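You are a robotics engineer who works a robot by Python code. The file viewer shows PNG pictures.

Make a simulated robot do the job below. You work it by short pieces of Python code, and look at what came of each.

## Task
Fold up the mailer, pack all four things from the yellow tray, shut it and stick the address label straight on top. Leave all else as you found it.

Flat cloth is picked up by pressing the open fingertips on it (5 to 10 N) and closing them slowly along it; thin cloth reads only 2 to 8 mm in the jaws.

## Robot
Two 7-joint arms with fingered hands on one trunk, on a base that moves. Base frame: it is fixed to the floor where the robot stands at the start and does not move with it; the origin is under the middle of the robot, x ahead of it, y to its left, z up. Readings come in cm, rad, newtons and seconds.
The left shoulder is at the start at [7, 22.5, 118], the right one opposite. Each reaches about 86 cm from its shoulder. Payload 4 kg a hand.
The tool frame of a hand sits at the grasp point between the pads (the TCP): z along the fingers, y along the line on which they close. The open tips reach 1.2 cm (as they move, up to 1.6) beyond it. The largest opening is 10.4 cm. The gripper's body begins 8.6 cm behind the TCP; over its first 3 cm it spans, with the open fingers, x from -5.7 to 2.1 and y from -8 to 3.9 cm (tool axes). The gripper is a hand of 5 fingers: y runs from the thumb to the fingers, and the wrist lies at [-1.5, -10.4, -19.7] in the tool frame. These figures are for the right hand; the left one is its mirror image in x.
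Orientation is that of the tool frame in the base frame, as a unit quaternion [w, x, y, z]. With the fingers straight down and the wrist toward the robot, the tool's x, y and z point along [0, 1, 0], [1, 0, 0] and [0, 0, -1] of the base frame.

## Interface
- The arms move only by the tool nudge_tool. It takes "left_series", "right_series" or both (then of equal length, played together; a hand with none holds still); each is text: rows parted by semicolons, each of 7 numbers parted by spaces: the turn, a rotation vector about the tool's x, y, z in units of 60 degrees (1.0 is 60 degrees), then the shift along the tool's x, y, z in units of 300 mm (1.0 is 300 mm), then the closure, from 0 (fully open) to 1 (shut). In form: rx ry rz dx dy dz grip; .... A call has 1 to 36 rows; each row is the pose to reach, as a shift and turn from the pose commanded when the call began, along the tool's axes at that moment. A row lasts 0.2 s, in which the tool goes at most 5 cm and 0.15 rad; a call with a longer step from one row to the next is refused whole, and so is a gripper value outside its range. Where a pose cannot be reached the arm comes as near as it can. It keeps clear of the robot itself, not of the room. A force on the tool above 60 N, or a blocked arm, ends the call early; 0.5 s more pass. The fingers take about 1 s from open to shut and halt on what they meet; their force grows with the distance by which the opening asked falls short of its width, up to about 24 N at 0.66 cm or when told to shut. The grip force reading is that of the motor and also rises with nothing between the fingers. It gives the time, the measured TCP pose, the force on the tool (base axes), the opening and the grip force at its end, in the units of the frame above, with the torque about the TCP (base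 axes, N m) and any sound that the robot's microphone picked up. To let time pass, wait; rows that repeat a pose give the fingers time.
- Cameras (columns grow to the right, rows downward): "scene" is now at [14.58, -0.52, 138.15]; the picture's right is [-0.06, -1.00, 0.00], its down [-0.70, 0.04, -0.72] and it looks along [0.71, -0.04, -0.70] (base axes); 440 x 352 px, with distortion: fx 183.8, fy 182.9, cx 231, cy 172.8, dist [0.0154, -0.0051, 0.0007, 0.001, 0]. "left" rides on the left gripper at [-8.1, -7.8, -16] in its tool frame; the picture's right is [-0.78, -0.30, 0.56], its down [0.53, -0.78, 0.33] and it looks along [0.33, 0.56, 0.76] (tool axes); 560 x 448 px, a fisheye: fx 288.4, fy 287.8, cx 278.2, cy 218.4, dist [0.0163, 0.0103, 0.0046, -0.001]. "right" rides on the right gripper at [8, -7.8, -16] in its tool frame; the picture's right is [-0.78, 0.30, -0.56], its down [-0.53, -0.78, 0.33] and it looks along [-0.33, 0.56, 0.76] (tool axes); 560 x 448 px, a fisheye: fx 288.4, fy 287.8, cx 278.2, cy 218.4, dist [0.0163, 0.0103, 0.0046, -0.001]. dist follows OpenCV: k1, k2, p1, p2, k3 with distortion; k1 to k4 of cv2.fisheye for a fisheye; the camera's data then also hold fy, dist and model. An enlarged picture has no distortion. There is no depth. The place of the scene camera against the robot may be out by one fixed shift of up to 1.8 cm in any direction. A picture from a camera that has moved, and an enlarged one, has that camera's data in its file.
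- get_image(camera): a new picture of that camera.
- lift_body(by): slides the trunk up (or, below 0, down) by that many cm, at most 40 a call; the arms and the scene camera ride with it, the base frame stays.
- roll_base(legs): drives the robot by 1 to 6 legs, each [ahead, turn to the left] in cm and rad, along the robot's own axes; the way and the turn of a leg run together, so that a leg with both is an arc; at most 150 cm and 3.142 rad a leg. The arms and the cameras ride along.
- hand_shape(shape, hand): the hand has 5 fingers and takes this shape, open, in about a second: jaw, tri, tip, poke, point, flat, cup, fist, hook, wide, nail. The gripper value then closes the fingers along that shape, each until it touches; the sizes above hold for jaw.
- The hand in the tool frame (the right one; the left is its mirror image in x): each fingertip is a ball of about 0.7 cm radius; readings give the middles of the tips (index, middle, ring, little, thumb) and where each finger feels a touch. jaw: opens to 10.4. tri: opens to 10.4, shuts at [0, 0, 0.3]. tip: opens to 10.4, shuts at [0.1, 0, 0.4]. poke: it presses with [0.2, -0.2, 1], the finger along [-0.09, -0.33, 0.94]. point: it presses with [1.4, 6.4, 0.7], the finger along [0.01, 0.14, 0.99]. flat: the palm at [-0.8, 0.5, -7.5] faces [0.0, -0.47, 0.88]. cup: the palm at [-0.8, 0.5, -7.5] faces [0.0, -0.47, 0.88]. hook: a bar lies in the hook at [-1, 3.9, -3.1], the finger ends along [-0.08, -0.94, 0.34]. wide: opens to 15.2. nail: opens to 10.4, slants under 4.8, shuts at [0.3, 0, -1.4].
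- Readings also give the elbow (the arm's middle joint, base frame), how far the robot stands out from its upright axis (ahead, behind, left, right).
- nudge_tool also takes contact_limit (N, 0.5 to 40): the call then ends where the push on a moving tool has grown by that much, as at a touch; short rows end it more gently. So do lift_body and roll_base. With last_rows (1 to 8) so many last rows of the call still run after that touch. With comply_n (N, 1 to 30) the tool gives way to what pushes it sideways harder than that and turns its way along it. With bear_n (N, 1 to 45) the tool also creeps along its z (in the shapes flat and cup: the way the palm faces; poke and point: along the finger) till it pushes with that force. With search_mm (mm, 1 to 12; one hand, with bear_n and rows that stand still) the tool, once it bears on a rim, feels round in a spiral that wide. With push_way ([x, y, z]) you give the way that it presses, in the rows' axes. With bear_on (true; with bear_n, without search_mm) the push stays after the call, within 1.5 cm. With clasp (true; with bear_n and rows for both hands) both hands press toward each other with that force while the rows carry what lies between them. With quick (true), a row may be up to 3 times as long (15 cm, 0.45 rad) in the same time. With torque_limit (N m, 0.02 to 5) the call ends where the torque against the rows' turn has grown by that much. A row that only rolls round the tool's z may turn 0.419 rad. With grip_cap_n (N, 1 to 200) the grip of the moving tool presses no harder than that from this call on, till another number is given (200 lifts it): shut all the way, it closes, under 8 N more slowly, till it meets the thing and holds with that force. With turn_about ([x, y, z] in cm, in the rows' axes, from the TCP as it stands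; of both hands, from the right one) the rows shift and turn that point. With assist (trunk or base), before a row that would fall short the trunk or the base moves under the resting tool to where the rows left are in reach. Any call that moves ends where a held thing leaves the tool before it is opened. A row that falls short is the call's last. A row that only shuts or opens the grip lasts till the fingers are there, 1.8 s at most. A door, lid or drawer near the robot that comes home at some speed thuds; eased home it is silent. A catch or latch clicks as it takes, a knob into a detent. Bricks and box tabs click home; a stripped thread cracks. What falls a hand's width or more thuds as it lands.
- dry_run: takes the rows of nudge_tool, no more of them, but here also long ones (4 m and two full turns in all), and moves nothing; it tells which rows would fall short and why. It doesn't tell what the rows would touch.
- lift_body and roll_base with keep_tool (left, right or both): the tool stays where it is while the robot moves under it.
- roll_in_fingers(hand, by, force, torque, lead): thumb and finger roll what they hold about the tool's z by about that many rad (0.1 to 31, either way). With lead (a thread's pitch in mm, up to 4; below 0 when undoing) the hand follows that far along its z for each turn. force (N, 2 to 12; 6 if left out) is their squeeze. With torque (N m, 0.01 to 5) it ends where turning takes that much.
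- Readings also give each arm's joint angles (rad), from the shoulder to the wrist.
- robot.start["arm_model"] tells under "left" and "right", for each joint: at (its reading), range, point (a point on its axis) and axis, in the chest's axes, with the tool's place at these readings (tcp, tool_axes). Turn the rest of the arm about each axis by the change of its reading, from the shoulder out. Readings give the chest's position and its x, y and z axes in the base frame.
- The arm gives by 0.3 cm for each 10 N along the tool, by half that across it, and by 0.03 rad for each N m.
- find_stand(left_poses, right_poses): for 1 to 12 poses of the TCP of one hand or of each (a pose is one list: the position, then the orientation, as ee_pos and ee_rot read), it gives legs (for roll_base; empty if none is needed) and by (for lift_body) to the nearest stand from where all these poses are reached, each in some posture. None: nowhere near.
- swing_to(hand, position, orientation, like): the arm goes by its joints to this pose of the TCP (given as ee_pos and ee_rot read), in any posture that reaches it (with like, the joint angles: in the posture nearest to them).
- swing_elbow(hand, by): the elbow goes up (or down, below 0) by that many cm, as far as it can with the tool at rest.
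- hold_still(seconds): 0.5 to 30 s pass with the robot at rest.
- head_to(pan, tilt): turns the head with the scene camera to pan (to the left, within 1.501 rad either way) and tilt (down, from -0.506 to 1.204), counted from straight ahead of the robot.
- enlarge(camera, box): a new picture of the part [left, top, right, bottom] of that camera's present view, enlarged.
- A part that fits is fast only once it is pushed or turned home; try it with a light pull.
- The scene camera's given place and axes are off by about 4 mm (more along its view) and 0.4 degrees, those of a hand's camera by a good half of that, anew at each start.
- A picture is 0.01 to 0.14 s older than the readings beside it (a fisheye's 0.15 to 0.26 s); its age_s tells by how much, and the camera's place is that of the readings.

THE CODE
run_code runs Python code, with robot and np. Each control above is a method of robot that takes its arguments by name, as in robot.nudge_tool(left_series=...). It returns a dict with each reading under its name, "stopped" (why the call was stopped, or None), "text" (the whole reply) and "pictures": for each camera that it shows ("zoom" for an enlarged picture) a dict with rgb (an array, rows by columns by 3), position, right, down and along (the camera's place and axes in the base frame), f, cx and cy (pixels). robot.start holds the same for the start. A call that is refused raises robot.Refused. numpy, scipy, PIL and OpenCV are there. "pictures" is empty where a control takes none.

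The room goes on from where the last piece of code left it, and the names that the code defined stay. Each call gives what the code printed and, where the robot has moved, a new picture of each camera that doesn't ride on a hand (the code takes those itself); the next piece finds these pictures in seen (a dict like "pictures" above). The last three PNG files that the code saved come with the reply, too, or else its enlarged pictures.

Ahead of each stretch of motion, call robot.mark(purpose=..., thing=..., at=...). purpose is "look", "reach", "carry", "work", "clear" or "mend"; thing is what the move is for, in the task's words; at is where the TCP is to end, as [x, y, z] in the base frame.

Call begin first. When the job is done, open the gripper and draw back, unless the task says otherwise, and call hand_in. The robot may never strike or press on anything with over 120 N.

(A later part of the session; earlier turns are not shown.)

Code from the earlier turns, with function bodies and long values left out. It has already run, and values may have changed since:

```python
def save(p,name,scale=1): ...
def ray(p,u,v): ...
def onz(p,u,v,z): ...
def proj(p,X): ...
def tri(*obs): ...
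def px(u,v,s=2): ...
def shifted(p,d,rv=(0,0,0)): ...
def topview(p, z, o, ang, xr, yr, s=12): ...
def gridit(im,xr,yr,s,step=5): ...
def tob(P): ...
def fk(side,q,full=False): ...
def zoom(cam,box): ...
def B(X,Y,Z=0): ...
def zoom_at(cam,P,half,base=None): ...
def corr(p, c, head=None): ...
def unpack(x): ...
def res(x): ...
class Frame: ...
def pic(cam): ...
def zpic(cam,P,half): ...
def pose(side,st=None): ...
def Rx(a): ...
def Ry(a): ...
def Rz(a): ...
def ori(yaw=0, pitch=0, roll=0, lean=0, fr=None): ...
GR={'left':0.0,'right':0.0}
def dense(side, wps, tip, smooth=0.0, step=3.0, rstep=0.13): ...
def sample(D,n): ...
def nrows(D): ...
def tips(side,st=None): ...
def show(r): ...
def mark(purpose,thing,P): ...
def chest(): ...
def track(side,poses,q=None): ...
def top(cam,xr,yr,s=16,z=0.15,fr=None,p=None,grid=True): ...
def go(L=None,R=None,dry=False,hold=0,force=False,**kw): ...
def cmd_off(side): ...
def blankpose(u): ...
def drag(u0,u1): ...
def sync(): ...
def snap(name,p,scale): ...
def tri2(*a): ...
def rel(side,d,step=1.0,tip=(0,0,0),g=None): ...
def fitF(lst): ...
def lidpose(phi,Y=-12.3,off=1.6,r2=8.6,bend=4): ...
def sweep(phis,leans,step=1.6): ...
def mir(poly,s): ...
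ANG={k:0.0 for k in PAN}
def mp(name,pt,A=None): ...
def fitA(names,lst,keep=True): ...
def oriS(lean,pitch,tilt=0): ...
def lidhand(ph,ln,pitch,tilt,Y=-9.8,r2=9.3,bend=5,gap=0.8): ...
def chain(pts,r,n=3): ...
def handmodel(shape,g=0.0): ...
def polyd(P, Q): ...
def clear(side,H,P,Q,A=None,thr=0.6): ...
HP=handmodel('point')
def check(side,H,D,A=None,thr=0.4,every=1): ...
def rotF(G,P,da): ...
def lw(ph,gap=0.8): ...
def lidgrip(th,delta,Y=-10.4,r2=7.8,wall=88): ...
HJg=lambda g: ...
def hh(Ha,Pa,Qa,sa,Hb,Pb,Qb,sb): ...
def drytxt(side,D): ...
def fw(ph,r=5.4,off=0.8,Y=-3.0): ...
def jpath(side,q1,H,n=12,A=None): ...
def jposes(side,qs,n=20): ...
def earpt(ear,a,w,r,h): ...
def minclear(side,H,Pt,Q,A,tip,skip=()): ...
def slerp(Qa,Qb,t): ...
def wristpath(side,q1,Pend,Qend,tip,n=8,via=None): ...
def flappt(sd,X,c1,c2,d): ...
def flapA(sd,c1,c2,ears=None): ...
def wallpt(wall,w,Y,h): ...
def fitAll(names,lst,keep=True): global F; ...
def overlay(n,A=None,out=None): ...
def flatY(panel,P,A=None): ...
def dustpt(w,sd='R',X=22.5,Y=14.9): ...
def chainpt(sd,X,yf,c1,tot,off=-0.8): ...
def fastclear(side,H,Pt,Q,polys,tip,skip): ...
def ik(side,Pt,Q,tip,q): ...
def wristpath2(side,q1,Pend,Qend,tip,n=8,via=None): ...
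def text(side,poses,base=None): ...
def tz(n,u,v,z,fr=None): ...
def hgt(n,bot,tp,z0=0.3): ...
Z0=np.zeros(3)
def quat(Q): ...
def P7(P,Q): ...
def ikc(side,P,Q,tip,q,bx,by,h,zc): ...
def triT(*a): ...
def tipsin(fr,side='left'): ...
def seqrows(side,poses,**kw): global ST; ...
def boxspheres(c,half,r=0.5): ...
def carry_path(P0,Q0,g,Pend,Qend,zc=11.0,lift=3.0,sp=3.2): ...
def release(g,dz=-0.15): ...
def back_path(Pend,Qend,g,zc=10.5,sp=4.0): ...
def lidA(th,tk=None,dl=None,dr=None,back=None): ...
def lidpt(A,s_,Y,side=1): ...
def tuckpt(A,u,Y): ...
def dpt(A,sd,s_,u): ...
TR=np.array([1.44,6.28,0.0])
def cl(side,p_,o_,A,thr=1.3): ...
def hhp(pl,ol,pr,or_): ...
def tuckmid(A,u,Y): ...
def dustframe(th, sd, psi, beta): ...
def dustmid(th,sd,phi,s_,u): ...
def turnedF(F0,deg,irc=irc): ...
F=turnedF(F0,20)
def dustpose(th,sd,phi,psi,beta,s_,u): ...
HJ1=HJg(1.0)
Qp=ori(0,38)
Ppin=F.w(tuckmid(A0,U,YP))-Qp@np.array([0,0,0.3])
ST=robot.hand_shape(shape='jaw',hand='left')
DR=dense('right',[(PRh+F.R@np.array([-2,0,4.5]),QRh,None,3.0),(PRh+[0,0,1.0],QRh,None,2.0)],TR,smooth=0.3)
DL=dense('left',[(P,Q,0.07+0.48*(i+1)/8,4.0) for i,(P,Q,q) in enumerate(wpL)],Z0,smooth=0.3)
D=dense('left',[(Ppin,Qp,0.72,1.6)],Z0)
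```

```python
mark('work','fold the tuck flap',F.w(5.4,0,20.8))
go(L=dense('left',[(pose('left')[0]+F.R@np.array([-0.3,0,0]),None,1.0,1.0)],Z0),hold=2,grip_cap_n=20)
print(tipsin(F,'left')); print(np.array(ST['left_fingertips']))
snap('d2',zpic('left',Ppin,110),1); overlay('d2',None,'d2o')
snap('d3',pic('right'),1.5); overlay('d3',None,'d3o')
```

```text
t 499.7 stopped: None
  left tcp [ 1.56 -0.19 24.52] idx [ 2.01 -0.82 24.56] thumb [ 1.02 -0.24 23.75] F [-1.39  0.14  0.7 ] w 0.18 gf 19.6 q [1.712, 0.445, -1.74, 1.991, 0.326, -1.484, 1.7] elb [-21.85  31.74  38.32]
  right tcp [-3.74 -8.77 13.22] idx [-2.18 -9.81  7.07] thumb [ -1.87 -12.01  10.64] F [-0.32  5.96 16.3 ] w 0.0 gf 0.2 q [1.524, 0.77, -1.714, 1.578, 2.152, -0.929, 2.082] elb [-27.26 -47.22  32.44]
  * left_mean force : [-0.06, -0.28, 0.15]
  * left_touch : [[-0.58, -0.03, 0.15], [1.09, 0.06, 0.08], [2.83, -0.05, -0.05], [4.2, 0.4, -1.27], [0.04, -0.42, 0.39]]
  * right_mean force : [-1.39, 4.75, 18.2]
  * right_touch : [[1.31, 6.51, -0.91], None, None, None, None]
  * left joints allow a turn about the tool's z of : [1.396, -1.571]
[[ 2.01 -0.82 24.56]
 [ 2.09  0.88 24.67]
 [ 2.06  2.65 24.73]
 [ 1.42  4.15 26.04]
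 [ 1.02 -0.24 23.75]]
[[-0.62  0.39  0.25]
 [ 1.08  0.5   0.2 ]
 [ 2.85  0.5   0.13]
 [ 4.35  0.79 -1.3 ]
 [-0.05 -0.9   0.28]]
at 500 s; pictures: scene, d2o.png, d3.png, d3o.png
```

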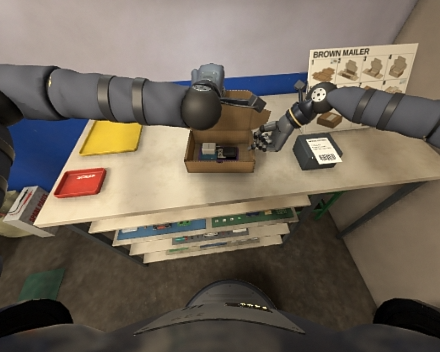

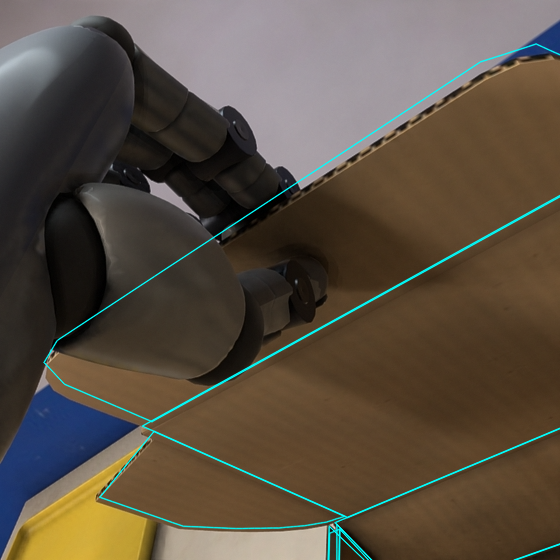

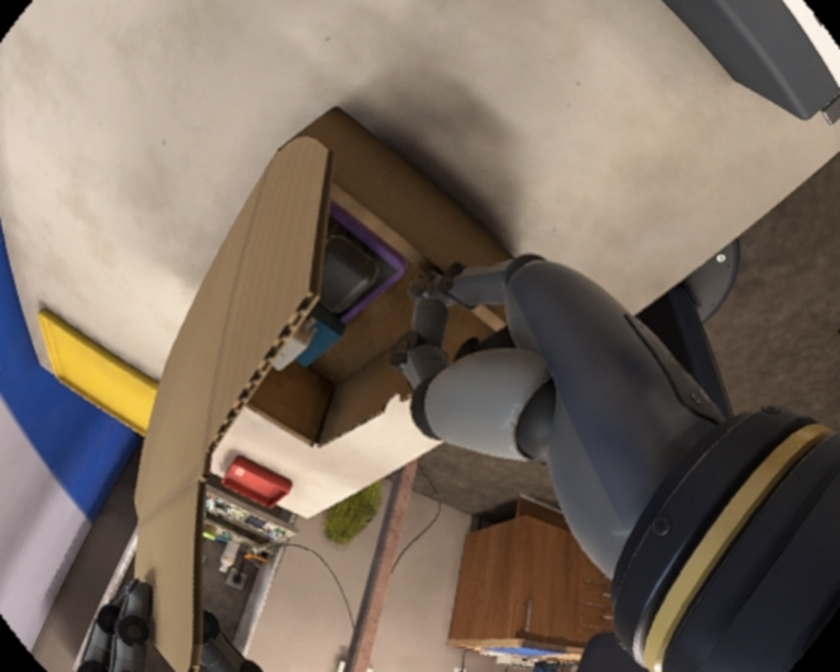

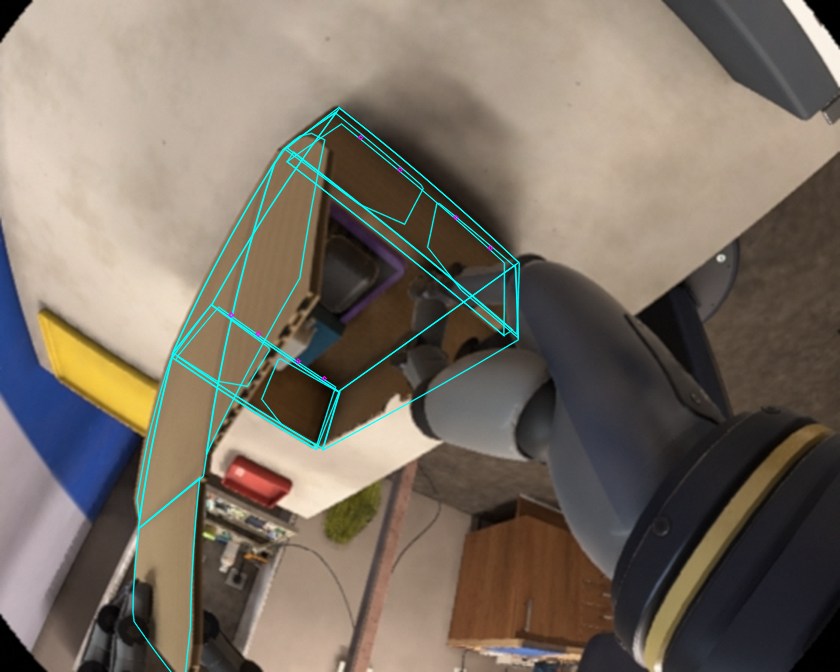

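```python
TP=np.array([0,-0.22,0.27]); p,R_=pose('left'); pm=F.b(p+R_@TP); hinge=mp('lid',(14.25,0,0),ANG); print(pm,hinge,np.linalg.norm((pm-hinge)[[0,2]]))
U=3.9; YP=-0.2
tp1=[(16,12,48),(13,22,57),(9,36,64)]
D=dense('left',[(F.w(tuckmid(lidA(th,tk=ph),U,YP)),ori(0,pit),1.0,1.0) for th,ph,pit in tp1],TP,rstep=0.08)
go(L=D,contact_limit=14)
ANG.update(lidA(9,tk=36))
snap('d3',pic('right'),1.5); overlay('d3',None,'d3o')
snap('d2',pic('left'),1.5); overlay('d2',None,'d2o')
```

```text
[ 1.55 -0.19 24.17] [7.7  0.   6.88] 18.35695409747365
t 501.6 stopped: None
  left tcp [ 2.38 -0.25 24.62] idx [ 2.77 -0.88 24.86] thumb [ 2.23 -0.3  23.69] F [-3.27  1.53  3.7 ] w 0.1 gf 19.8 q [1.607, 0.386, -1.967, 1.962, -0.288, -1.648, 1.927] elb [-21.25  30.25  34.97]
  right tcp [-3.78 -9.   13.29] idx [ -2.22 -10.05   7.46] thumb [ -1.91 -12.26  10.74] F [-0.75  3.59 18.5 ] w 9.62 gf 0.1 q [1.536, 0.768, -1.745, 1.574, 2.164, -0.909, 2.068] elb [-27.01 -47.02  33.39]
  * left_touch : [[-0.51, 0.0, 0.01], [1.13, 0.07, 0.02], [2.74, 0.08, -0.05], [4.29, 0.76, -1.43], [0.0, -0.51, 0.34]]
  * right_touch : [[1.27, 6.46, -0.68], None, None, None, None]
  * left joints allow a turn about the tool's z of : [1.92, -1.745]
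at 502 s; pictures: scene, d3o.png, d2.png, d2o.png
```

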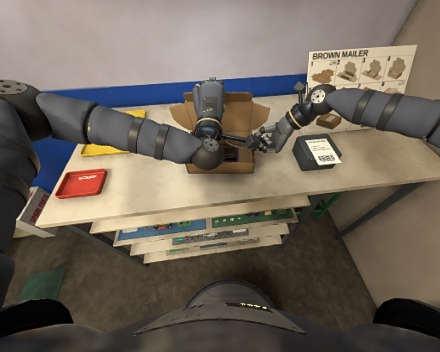

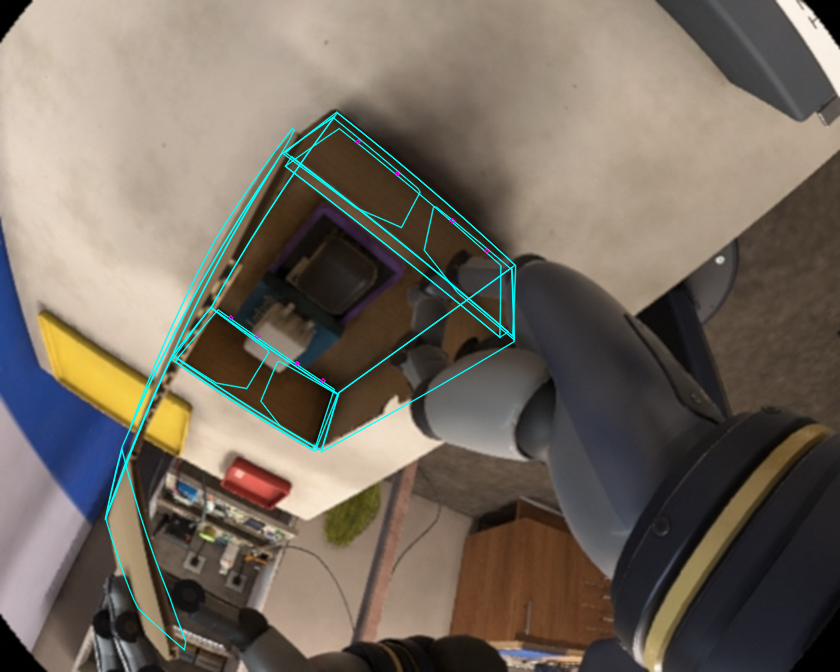

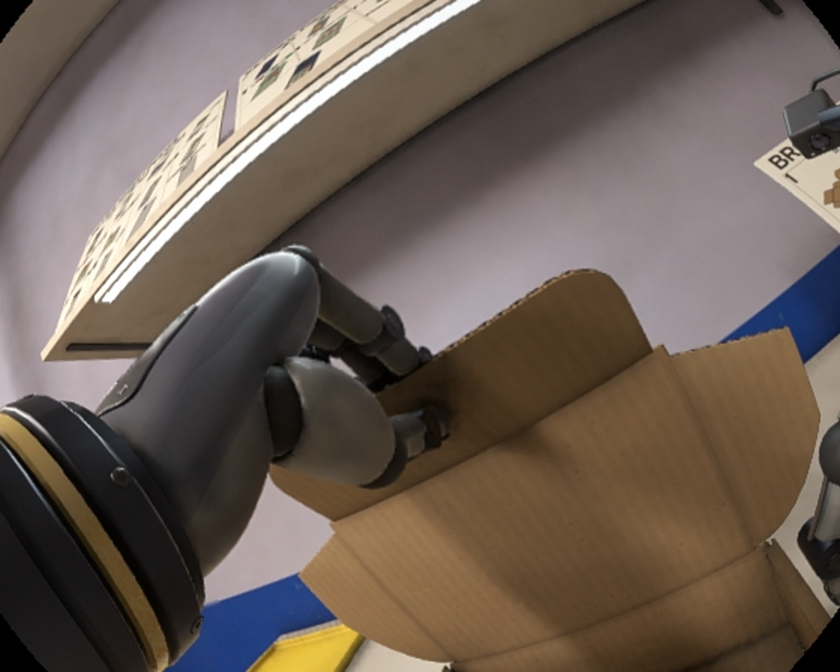

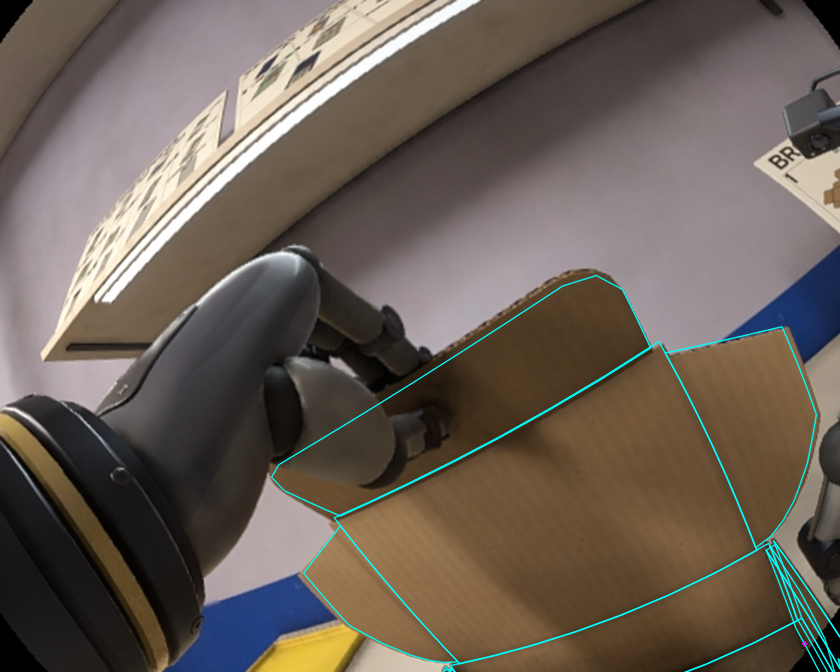

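```python
tp2=[(6,47,67),(3,60,70),(0,73,73),(-3,86,76),(-6,102,79)]
D=dense('left',[(F.w(tuckmid(lidA(th,tk=ph),U,YP)),ori(0,pit),1.0,0.8) for th,ph,pit in tp2],TP,rstep=0.08)
go(L=D,contact_limit=14)
ANG.update(lidA(-6,tk=102))
snap('d3',pic('right'),1.5); overlay('d3',None,'d3o')
snap('d2',pic('left'),1.5); overlay('d2',None,'d2o')
```

```text
t 503.9 stopped: None
  left tcp [ 4.94 -0.14 21.36] idx [ 5.29 -0.57 21.76] thumb [ 4.97 -0.15 20.57] F [-1.05  0.61  7.2 ] w 0.18 gf 20.2 q [1.456, 0.304, -2.061, 1.695, -0.653, -1.712, 2.065] elb [-20.91  27.83  29.51]
  right tcp [-3.83 -8.78 13.38] idx [-2.19 -9.98  7.29] thumb [ -1.94 -12.03  10.84] F [-1.16  4.54 20.3 ] w 9.62 gf 0.1 q [1.545, 0.768, -1.742, 1.58, 2.168, -0.915, 2.073] elb [-27.27 -47.27  33.13]
  * left_touch : [[-0.4, 0.17, 0.43], [1.03, 0.19, 0.28], [2.83, -0.05, 0.15], None, [0.0, -0.31, 0.13]]
  * right_touch : [[1.31, 6.7, -0.79], None, None, None, None]
  * left joints allow a turn about the tool's z of : [2.443, -2.269]
at 504 s; pictures: scene, d3o.png, d2.png, d2o.png
```

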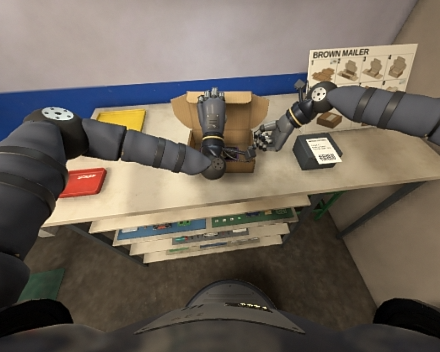

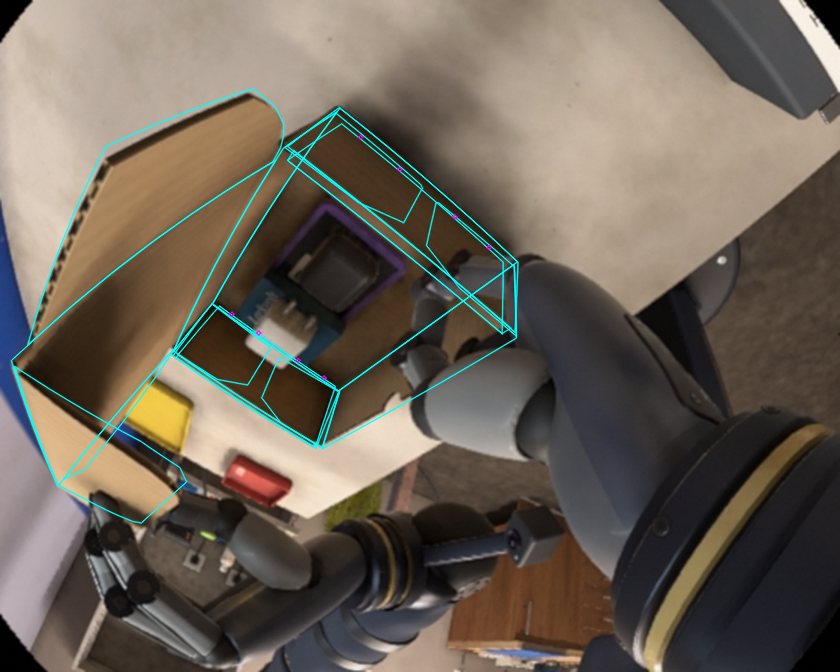

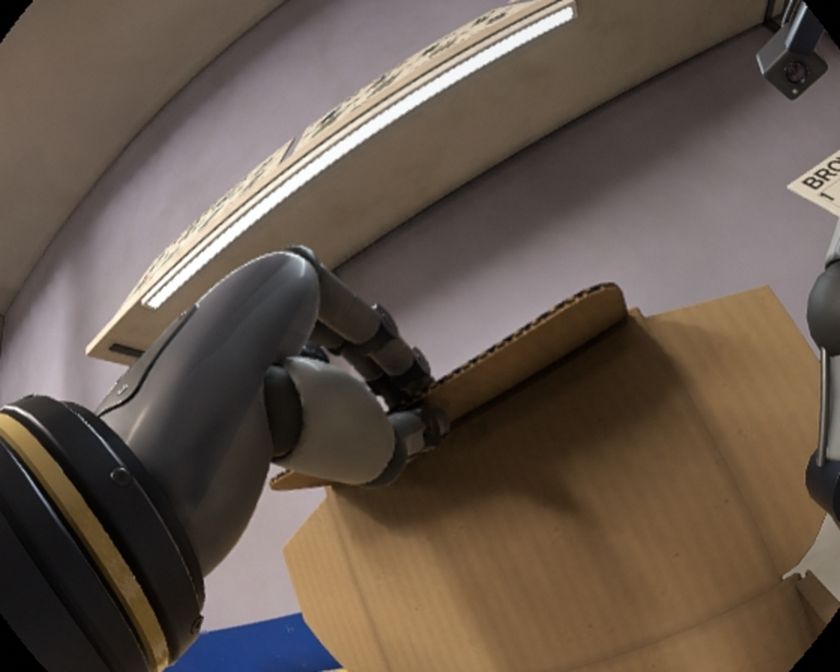

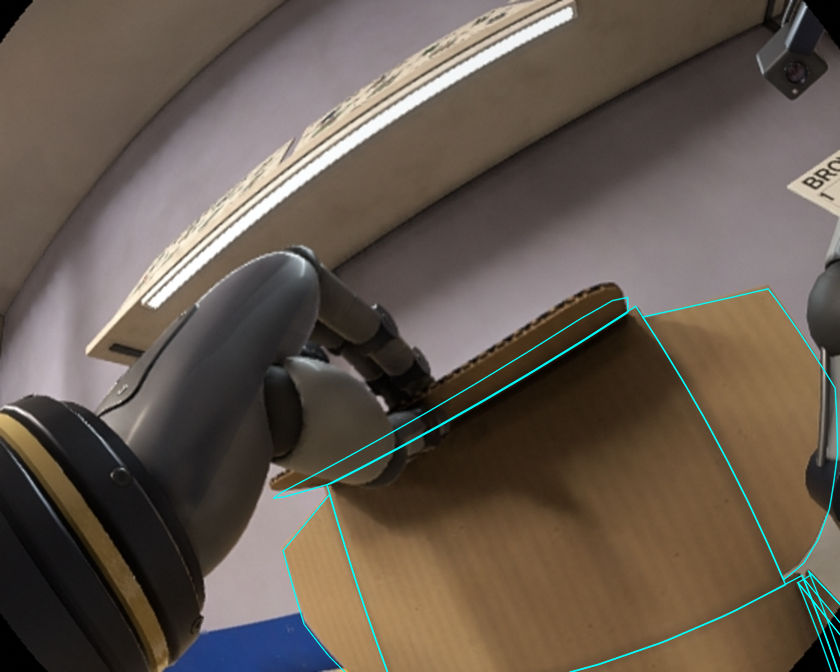

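```python
tp3=[(-7,113,82),(-2,95,78),(4,74,72),(9,55,66)]
D=dense('left',[(F.w(tuckmid(lidA(th,tk=ph),U,YP)),ori(0,pit),1.0,1.0) for th,ph,pit in tp3],TP,rstep=0.1)
go(L=D,contact_limit=14,hold=2)
ANG.update(lidA(9,tk=52))
snap('d3',pic('right'),1.5); overlay('d3',None,'d3o')
```

```text
t 506.6 stopped: None
  left tcp [ 2.06 -0.19 22.79] idx [ 2.52 -0.68 23.04] thumb [ 1.89 -0.19 22.02] F [-0.52 -1.16  1.3 ] w 0.16 gf 20.1 q [1.515, 0.387, -1.946, 1.941, -0.394, -1.669, 1.902] elb [-21.14  30.49  32.47]
  right tcp [-3.83 -8.79 13.38] idx [-2.22 -9.97  7.28] thumb [ -1.95 -12.03  10.82] F [-2.    5.22 21.7 ] w 0.0 gf 0.0 q [1.534, 0.766, -1.744, 1.576, 2.168, -0.908, 2.068] elb [-27.3  -46.91  33.4 ]
  * left_mean force : [0.19, -1.55, 1.34]
  * left_touch : [[-0.49, -0.02, 0.27], [0.98, -0.03, 0.23], [2.77, -0.03, 0.09], None, [-0.04, -0.29, 0.24]]
  * right_mean force : [-2.02, 5.3, 21.26]
  * right_touch : [[1.25, 6.74, -0.81], None, None, None, None]
  * left joints allow a turn about the tool's z of : [1.92, -1.745]
at 507 s; pictures: scene, d3.png, d3o.png
```

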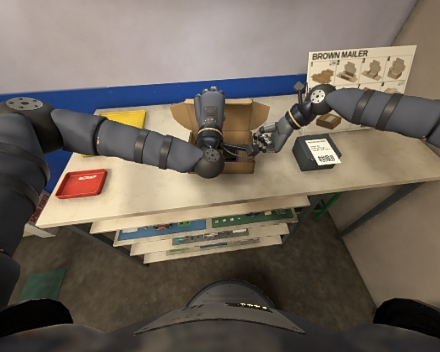

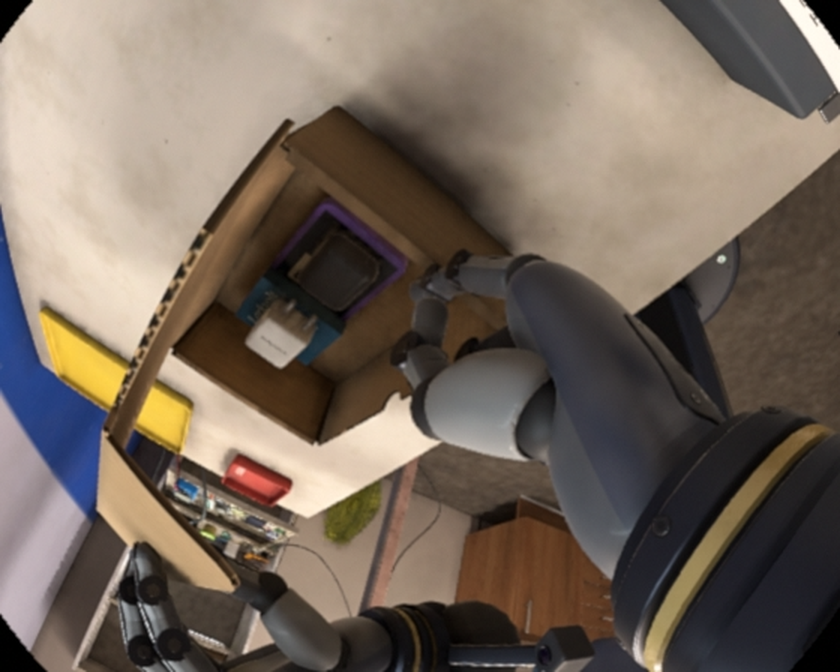

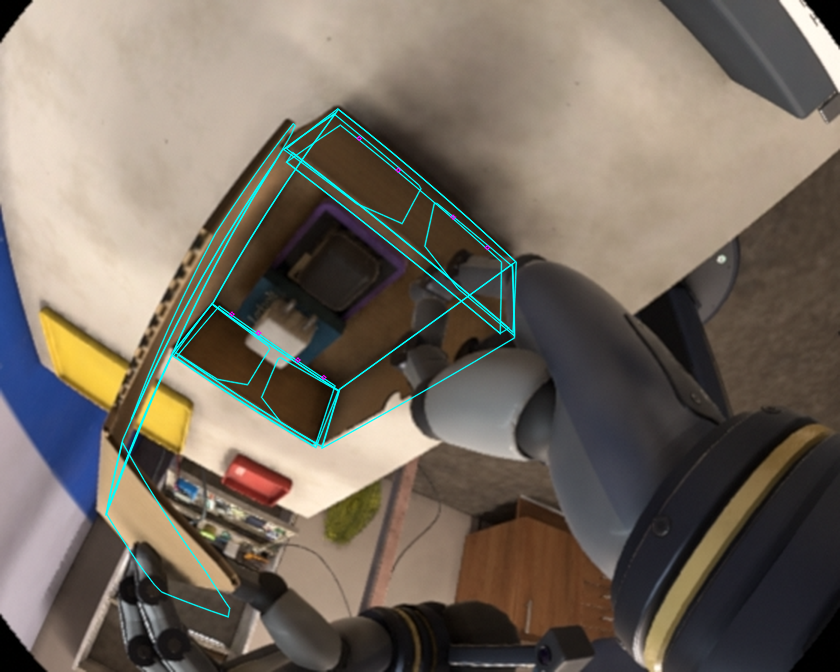

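```python
p,R_=pose('left')
mark('clear','tuck flap of the mailer',p+R_@np.array([0,0,-7.0]))
D=dense('left',[(p,None,0.7,1.0),(p+R_@np.array([0,0,-0.5]),None,0.55,1.0),(p+R_@np.array([0,0,-7.0]),None,0.5,2.5)],Z0)
go(L=D)
snap('d3',pic('right'),1.5); 
snap('d2',pic('left'),1.5); 
```

```text
t 509.5 stopped: None
  left tcp [-4.2  -0.29 25.75] idx [-2.49 -0.89 28.6 ] thumb [-5.27 -0.3  22.53] F [-0.56 -0.55  0.  ] w 5.13 gf 0.0 q [1.541, 0.391, -1.916, 2.164, -0.377, -1.857, 1.801] elb [-21.41  30.3   33.43]
  right tcp [-3.9  -8.94 13.27] idx [ -2.41 -10.08   7.39] thumb [ -2.03 -12.2   10.72] F [-1.38  3.35 21.1 ] w 9.61 gf 0.0 q [1.532, 0.766, -1.745, 1.574, 2.166, -0.908, 2.066] elb [-27.   -46.93  33.52]
  * right_touch : [[1.33, 6.69, -0.73], None, None, None, None]
  * left joints allow a turn about the tool's z of : [2.094, -1.396]
at 510 s; pictures: scene, d3.png, d2.png
```

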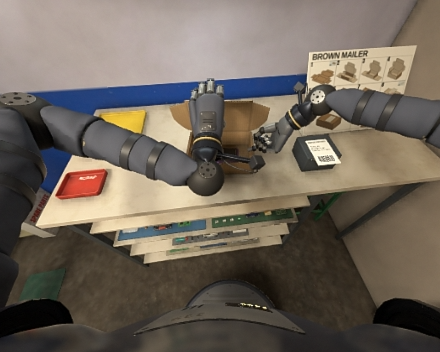

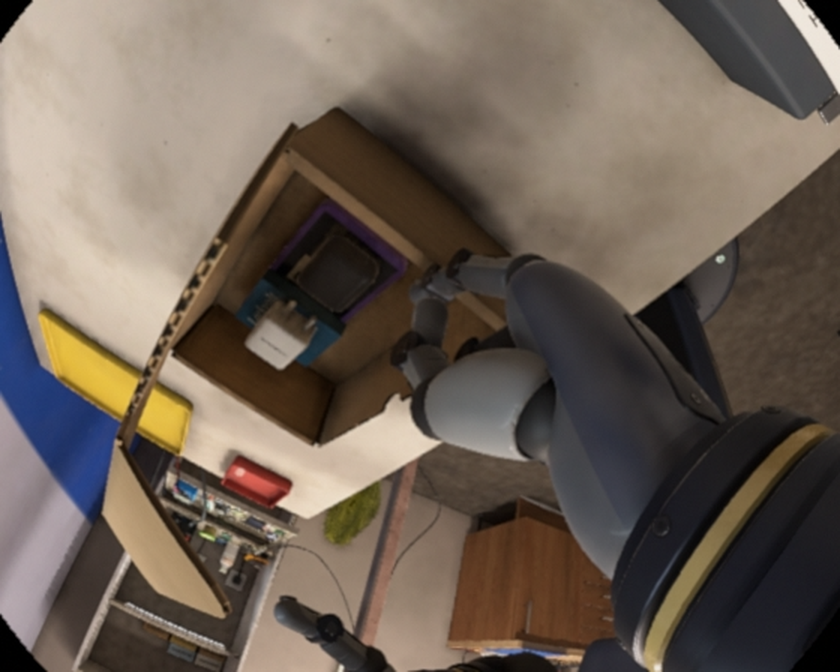

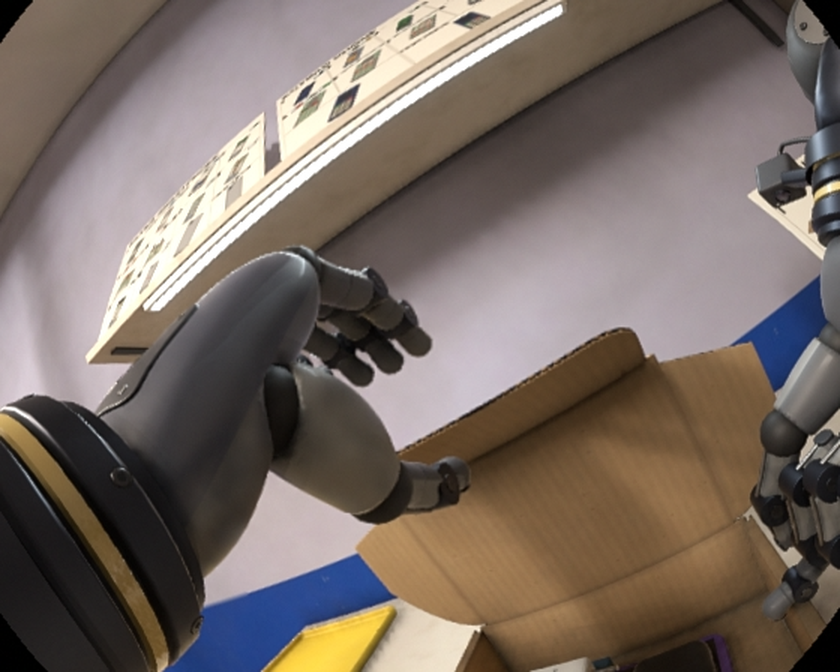

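```python
ANG.update(lidA(9,tk=50))
fitAll(['lid','tuck','dustR','dustL'],[('d3',120,440,'lid',(28.75,-10.45)),('d3',226,607,'tuck',(34.9,-8)),('d3',218,242,'dustR',(14.25+11.55,-16.3)),('d3',339,107,'floor',(7.5,-11.55)),('d3',319,443,'front',(-14.25,11.25)),('d2',653,355,'lid',(28.75,-10.45)),('d2',752,344,'dustR',(14.25+11.55,-16.3)),('d2',357,549,'dustL',(14.25+11.55,16.3)),('d2',612,328,'tuck',(34.9,-8))],keep=False)
ANG.update(lidA(9,tk=52)); overlay('d3',None,'d3o'); overlay('d2',None,'d2o')
```

```text
shift [ 0.07 -0.2   0.18] T [19.   -6.02  0.  ] -7.77 {'lid': 10.3, 'tuck': 54.5, 'dustR': 3.3, 'dustL': 1.7} res [ -4.  -3.   3.   6.   6.  -8.  -2.   0.   3.   5.  -2.  -2.  -1.  -1.  -1.  -1. -15.  12.]
at 510 s; pictures: d3o.png, d2o.png
```

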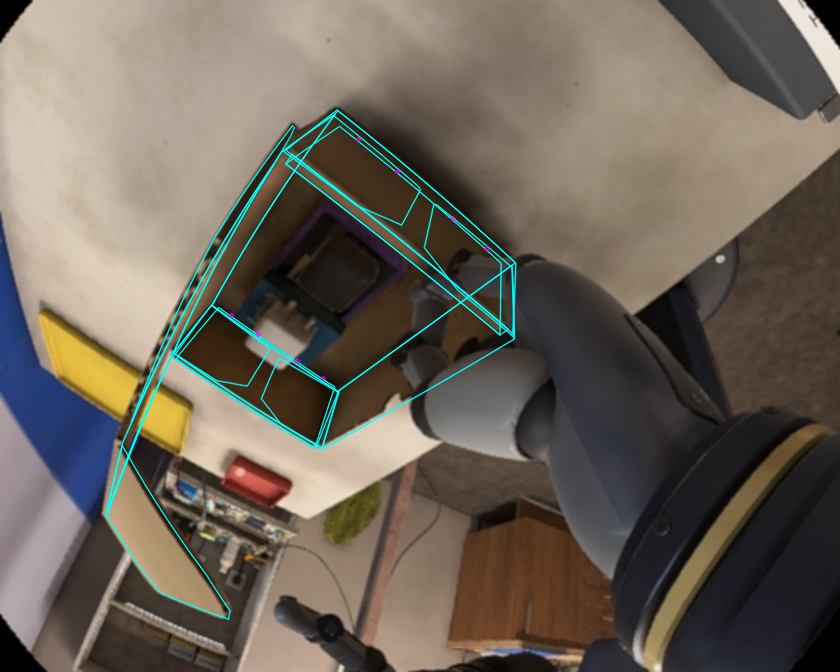

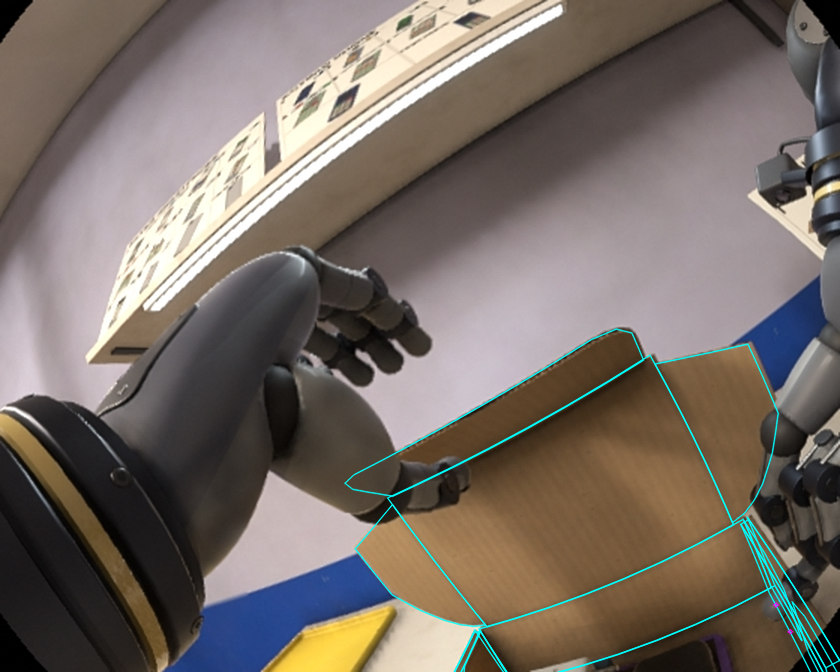

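```python
ANG.update(lidA(8.7,tk=54,dl=1.7,dr=3.3))
def dustpose(th,sd,phi,psi,beta,s_,u):
    Q=dustframe(th,sd,psi,beta); return F.w(dustmid(th,sd,phi,s_,u))-Q@TP,Q
BETA=48; SD,UD=10.2,3.25
dseq=[(9,2,10),(10,25,40),(11,50,58),(12,75,67),(13,102,72),(25,102,72),(35,102,72),(46,102,72)]
for q0 in([1.3,0.9,-1.2,1.8,1.0,-1.0,1.3],[0.8,0.8,-0.7,1.8,0.9,-0.8,0.9]):
  qs={'left':np.array(q0),'right':np.array(q0)}
  for th,phi,psi in dseq:
    A=lidA(th,tk=54,dl=phi,dr=phi); PL,QL=dustpose(th,'L',phi,psi,BETA,SD,UD); PR,QR=dustpose(th,'R',phi,psi,BETA,SD,UD)
    o=[]
    for side,P,Q in(('left',PL,QL),('right',PR,QR)):
        r=ik(side,P,Q,Z0,qs[side]); qs[side]=r[0]; o+=[r[0].round(2),round(r[1],1),r[3].round(0)]
    print(th,phi,psi,F.b(PR).round(1),'wr',r[4].round(0),hh(HJ1,PL,QL,'left',HJ1,PR,QR,'right'),[c for c in clear('right',HJ1,PR,QR,A,0.8) if c[1]!='dustR' or c[2]<-0.3]); print('      ',*o)
```

```text
9 2 10 [  6.1 -13.9  17.2] wr [ -9. -26.  29.] (25.3, 'idx', 'idx') []
       [ 1.1   0.93 -1.12  1.72  0.99 -0.63  1.25] 0.0 [-33.  45.  26.] [ 1.11  0.81 -1.15  1.74  0.81 -0.71  1.43] 0.0 [-30. -48.  25.]
10 25 40 [  4.6 -13.7  16.9] wr [-15. -18.  27.] (20.8, 'cam', 'cam') [('ring', 'dustR', -0.4)]
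       [ 0.72  0.69 -0.73  1.98  0.22 -1.21  1.84] 0.0 [-34.  40.  16.] [ 0.8   0.57 -0.85  1.95  0.12 -1.31  1.91] 0.0 [-31. -42.  16.]
11 50 58 [  3.2 -12.8  16.6] wr [-17. -12.  27.] (13.2, 'wrist', 'wrist') []
       [ 0.65  0.47 -0.71  2.01 -0.13 -1.54  2.  ] 0.0 [-33.  34.  12.] [ 0.72  0.35 -0.82  1.95 -0.21 -1.62  2.05] 0.0 [-31. -35.  12.]
12 75 67 [  2.4 -11.6  16.4] wr [-17.  -8.  26.] (5.2, 'wrist', 'wrist') [('thumb', 'dustR', -0.5)]
       [ 0.59  0.3  -0.68  1.99 -0.36 -1.66  2.01] 0.0 [-33.  28.   9.] [ 0.64  0.17 -0.77  1.9  -0.45 -1.72  2.04] 0.0 [-32. -30.  10.]
13 102 72 [  2.2 -10.   16.3] wr [-17.  -5.  26.] (-0.9, 'wrist', 'wrist') [('thumb', 'dustR', -1.0)]
       [ 0.54  0.15 -0.64  1.95 -0.54 -1.68  1.98] 0.0 [-34.  23.   8.] [ 0.58  0.02 -0.72  1.84 -0.64 -1.72  2.02] 0.0 [-33. -25.   8.]
25 102 72 [  0.3 -10.   14.9] wr [-21.  -5.  20.] (-0.9, 'wrist', 'wrist') [('thumb', 'dustR', -1.0)]
       [ 0.34  0.15 -0.64  1.99 -0.79 -1.44  2.12] 0.0 [-40.  23.   5.] [ 0.4   0.04 -0.75  1.89 -0.88 -1.5   2.17] 0.0 [-38. -25.   5.]
35 102 72 [ -1.  -10.   13.5] wr [-23.  -5.  15.] (-0.9, 'wrist', 'wrist') [('thumb', 'dustR', -1.0)]
       [ 0.2   0.14 -0.63  1.96 -1.03 -1.23  2.32] 0.0 [-44.  23.   3.] [ 0.27  0.05 -0.76  1.86 -1.11 -1.33  2.37] 0.0 [-42. -26.   4.]
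46 102 72 [ -2.1 -10.   11.7] wr [-24.  -5.   9.] (-0.9, 'wrist', 'wrist') [('lit', 'earFR', 0.8), ('lit', 'outR', 0.3), ('lit', 'stripR', 0.4), ('thumb', 'dustR', -1.0)]
       [ 0.1   0.14 -0.63  1.86 -1.34 -1.08  2.66] 0.0 [-48.  23.   2.] [ 0.19  0.07 -0.78  1.75 -1.38 -1.22  2.68] 0.0 [-45. -26.   3.]
9 2 10 [  6.1 -13.9  17.2] wr [ -9. -26.  29.] (25.3, 'idx', 'idx') []
       [ 0.8   0.77 -0.67  1.72  0.94 -0.85  1.02] 0.0 [-34.  42.  19.] [ 0.81  0.63 -0.68  1.74  0.77 -0.93  1.14] 0.0 [-31. -44.  17.]
10 25 40 [  4.6 -13.7  16.9] wr [-15. -18.  27.] (20.8, 'cam', 'cam') [('ring', 'dustR', -0.4)]
       [ 0.57  0.51 -0.49  1.98  0.16 -1.25  1.6 ] 0.0 [-35.  35.  11.] [ 0.61  0.38 -0.58  1.95  0.03 -1.33  1.64] 0.0 [-33. -37.  11.]
11 50 58 [  3.2 -12.8  16.6] wr [-17. -12.  27.] (13.2, 'wrist', 'wrist') []
       [ 0.53  0.31 -0.52  2.01 -0.24 -1.5   1.79] 0.0 [-35.  29.   8.] [ 0.57  0.18 -0.62  1.95 -0.36 -1.56  1.83] 0.0 [-33. -30.   8.]
12 75 67 [  2.4 -11.6  16.4] wr [-17.  -8.  26.] (5.2, 'wrist', 'wrist') [('thumb', 'dustR', -0.5)]
       [ 0.49  0.16 -0.53  1.99 -0.47 -1.59  1.84] 0.0 [-36.  24.   7.] [ 0.53  0.04 -0.63  1.9  -0.59 -1.63  1.88] 0.0 [-34. -25.   7.]
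13 102 72 [  2.2 -10.   16.3] wr [-17.  -5.  26.] (-0.9, 'wrist', 'wrist') [('thumb', 'dustR', -1.0)]
       [ 0.47  0.04 -0.53  1.95 -0.64 -1.6   1.86] 0.0 [-36.  20.   6.] [ 0.51 -0.07 -0.63  1.84 -0.73 -1.64  1.92] 0.0 [-35. -22.   7.]
25 102 72 [  0.3 -10.   14.9] wr [-21.  -5.  20.] (-0.9, 'wrist', 'wrist') [('thumb', 'dustR', -1.0)]
       [ 0.29  0.07 -0.57  1.99 -0.84 -1.37  2.05] 0.0 [-41.  21.   4.] [ 0.34 -0.02 -0.68  1.89 -0.93 -1.44  2.12] 0.0 [-40. -23.   5.]
35 102 72 [ -1.  -10.   13.5] wr [-23.  -5.  15.] (-0.9, 'wrist', 'wrist') [('thumb', 'dustR', -1.0)]
       [ 0.16  0.09 -0.58  1.96 -1.06 -1.17  2.28] 0.0 [-46.  21.   3.] [ 0.23  0.01 -0.71  1.86 -1.14 -1.28  2.34] 0.0 [-43. -25.   3.]
46 102 72 [ -2.1 -10.   11.7] wr [-24.  -5.   9.] (-0.9, 'wrist', 'wrist') [('lit', 'earFR', 0.8), ('lit', 'outR', 0.3), ('lit', 'stripR', 0.4), ('thumb', 'dustR', -1.0)]
       [ 0.07  0.1  -0.58  1.86 -1.37 -1.03  2.64] 0.0 [-48.  22.   2.] [ 0.17  0.05 -0.75  1.75 -1.4  -1.19  2.67] 0.0 [-45. -26.   3.]
at 510 s; pictures: none, as the robot has not moved
```

```python
SD,UD=10.8,3.5; th0=8.7
PL0,QL0=dustpose(th0,'L',1.7,14,BETA,SD,UD); PR0,QR0=dustpose(th0,'R',3.3,14,BETA,SD,UD)
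PLp=PL0+QL0@np.array([0,0,-5.5]); PRp=PR0+QR0@np.array([0,0,-5.5]); print(F.b(PLp),F.b(PRp))
pL,RL=pose('left'); pR,RR=pose('right')
DL=dense('left',[(F.w(-5.5,9,26),slerp(RL,QL0,0.4),0.5,4.0),(F.w(-2.5,18.5,25),slerp(RL,QL0,0.8),0.5,4.0),(F.w(1.0,20.5,23.5),slerp(RL,QL0,0.95),0.5,3.0)],Z0,smooth=0.4)
tR=F.b(pR+RR@np.array(TR))
DR=dense('right',[(F.w(tR[0],tR[1],tR[2]+2.6),None,None,0.8),(F.w(tR[0]-1,tR[1]-2,tR[2]+6),None,None,2.5),(F.w(-5,-21,17),slerp(RR,QR0,0.3),None,3.5)],TR,smooth=0.3)
check('left',HJg,DL,thr=1.0); print('R'); check('right',HP,DR,thr=1.0)
ps=go(L=DL,R=DR,dry=True)
print(min(hh(HJg(a[2]),a[0],a[1],'left',HP,b[0],b[1],'right') for a,b in zip(ps['left'],ps['right'])))
```

```text
[ 4.61 17.75 21.67] [  4.51 -17.74  21.65]
R
 row 0 [('idx', 'earFR', 0.6), ('idx', 'outR', 0.1), ('idx', 'stripR', -0.1), ('idx', 'inR', -0.1)]
 row 1 [('idx', 'outR', 0.8), ('idx', 'stripR', 0.7), ('idx', 'inR', 0.7)]
10 rows: every row is in reach
  end left q [ 1.5   1.23 -1.5   1.95  1.02 -0.58  1.45] elb [-39.83  50.06  34.26] wr [-15.13  31.22  34.69] maxerr 2.940393769756406e-14
  end right q [ 1.58  1.16 -1.51  1.96  1.81 -1.07  1.98] elb [-37.22 -54.79  35.39] wr [-14.49 -33.73  37.62] maxerr 4.1135223856192516e-14
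(13.9, 'thumb', 'thumb')
at 510 s; pictures: scene
```

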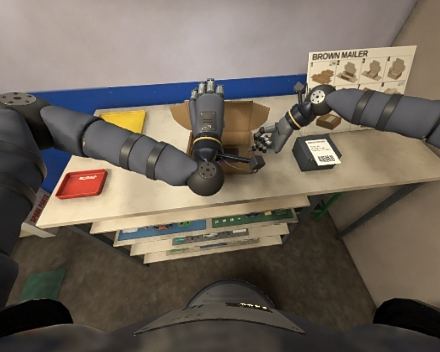

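```python
mark('reach','dust flaps of the mailer',PR0)
go(L=DL,R=DR)
ST=robot.hand_shape(shape='jaw',hand='right'); GR['right']=0.07; show(ST)
snap('e1',zpic('scene',F.w(2,0,12),56),2); overlay('e1',None,'e1o')
```

```text
t 512.9 stopped: None
  left tcp [ 0.82 20.55 23.48] idx [ 4.1  20.69 24.24] thumb [-2.28 19.49 22.58] F [-0.05  0.51 -0.4 ] w 5.14 gf 0.2 q [1.744, 1.239, -1.777, 1.96, 1.026, -0.517, 1.515] elb [-40.07  50.15  36.45]
  right tcp [ -8.87 -19.4   20.81] idx [ -4.92 -21.31  16.25] thumb [ -5.81 -22.65  19.96] F [ 0.31  0.07 -0.4 ] w 9.61 gf 0.1 q [1.773, 1.14, -1.744, 1.95, 1.88, -1.0, 1.967] elb [-36.96 -54.62  37.74]
  * left joints allow a turn about the tool's z of : [0.175, -2.793]
  * right joints allow a turn about the tool's z of : [1.92, -0.873]
t 513.8 stopped: None
  left tcp [ 0.83 20.58 23.48] idx [ 4.12 20.72 24.24] thumb [-2.27 19.51 22.58] F [ 0.46 -0.45 -0.8 ] w 5.14 gf 0.0 q [1.744, 1.239, -1.777, 1.96, 1.026, -0.517, 1.515] elb [-40.07  50.15  36.45]
  right tcp [ -8.85 -19.37  20.8 ] idx [ -5.68 -21.13  16.05] thumb [-11.3  -17.12  25.22] F [-0.52  0.85  0.2 ] w 9.84 gf 0.0 q [1.773, 1.14, -1.744, 1.95, 1.88, -1.0, 1.967] elb [-36.96 -54.62  37.74]
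at 514 s; pictures: scene, e1.png, e1o.png
```

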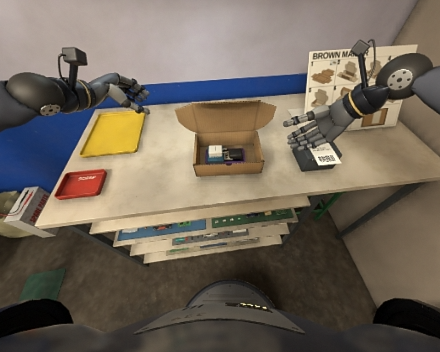

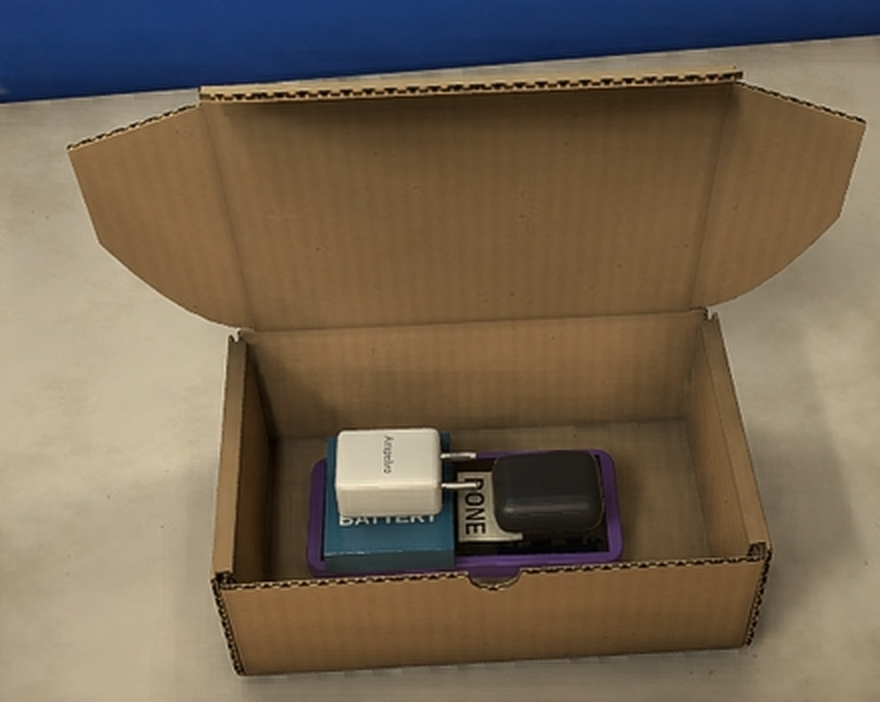

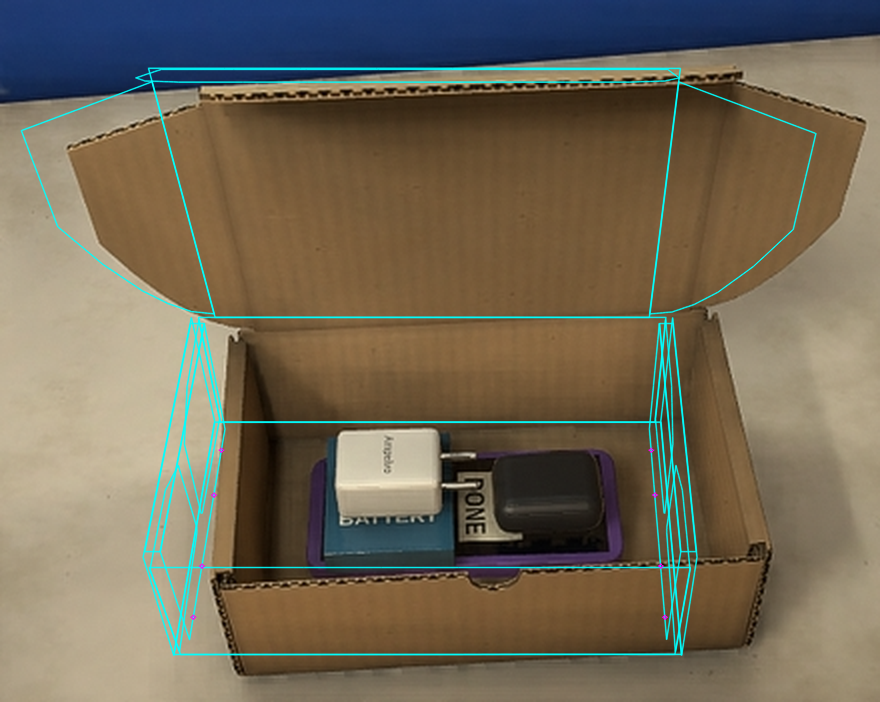

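```python
fitAll(['lid','dustL','dustR'],[('e1',201,88,'lid',(28.75,10.45)),('e1',738,68,'lid',(28.75,-10.45)),('e1',68,149,'dustL',(14.25+11.55,16.3)),('e1',99,244,'dustL',(14.25+6.15,16.3)),('e1',865,121,'dustR',(14.25+11.55,-16.3)),('e1',839,216,'dustR',(14.25+6.15,-16.3)),('e1',745,646,'floor',(-7.5,-11.25)),('e1',243,675,'floor',(-7.5,11.25)),('e1',762,558,'front',(-14.25,-11.25)),('e1',222,589,'front',(-14.25,11.25))])
overlay('e1',None,'e1o')
snap('e2',pic('left'),1.5); overlay('e2',None,'e2o'); print(F.b(chest()[0]))
```

```text
shift [-0.38 -2.59  3.98] T [18.21 -8.32  0.  ] -3.97 {'lid': 11.4, 'dustL': -1.8, 'dustR': 0.5} res [-0.  0. -2. -0.  1.  0.  2. -0.  0.  0. -1. -0. -4.  1.  3. -1.  2.  1. -0. -1.]
[-58.72   3.63  34.86]
at 514 s; pictures: e1o.png, e2.png, e2o.png
```

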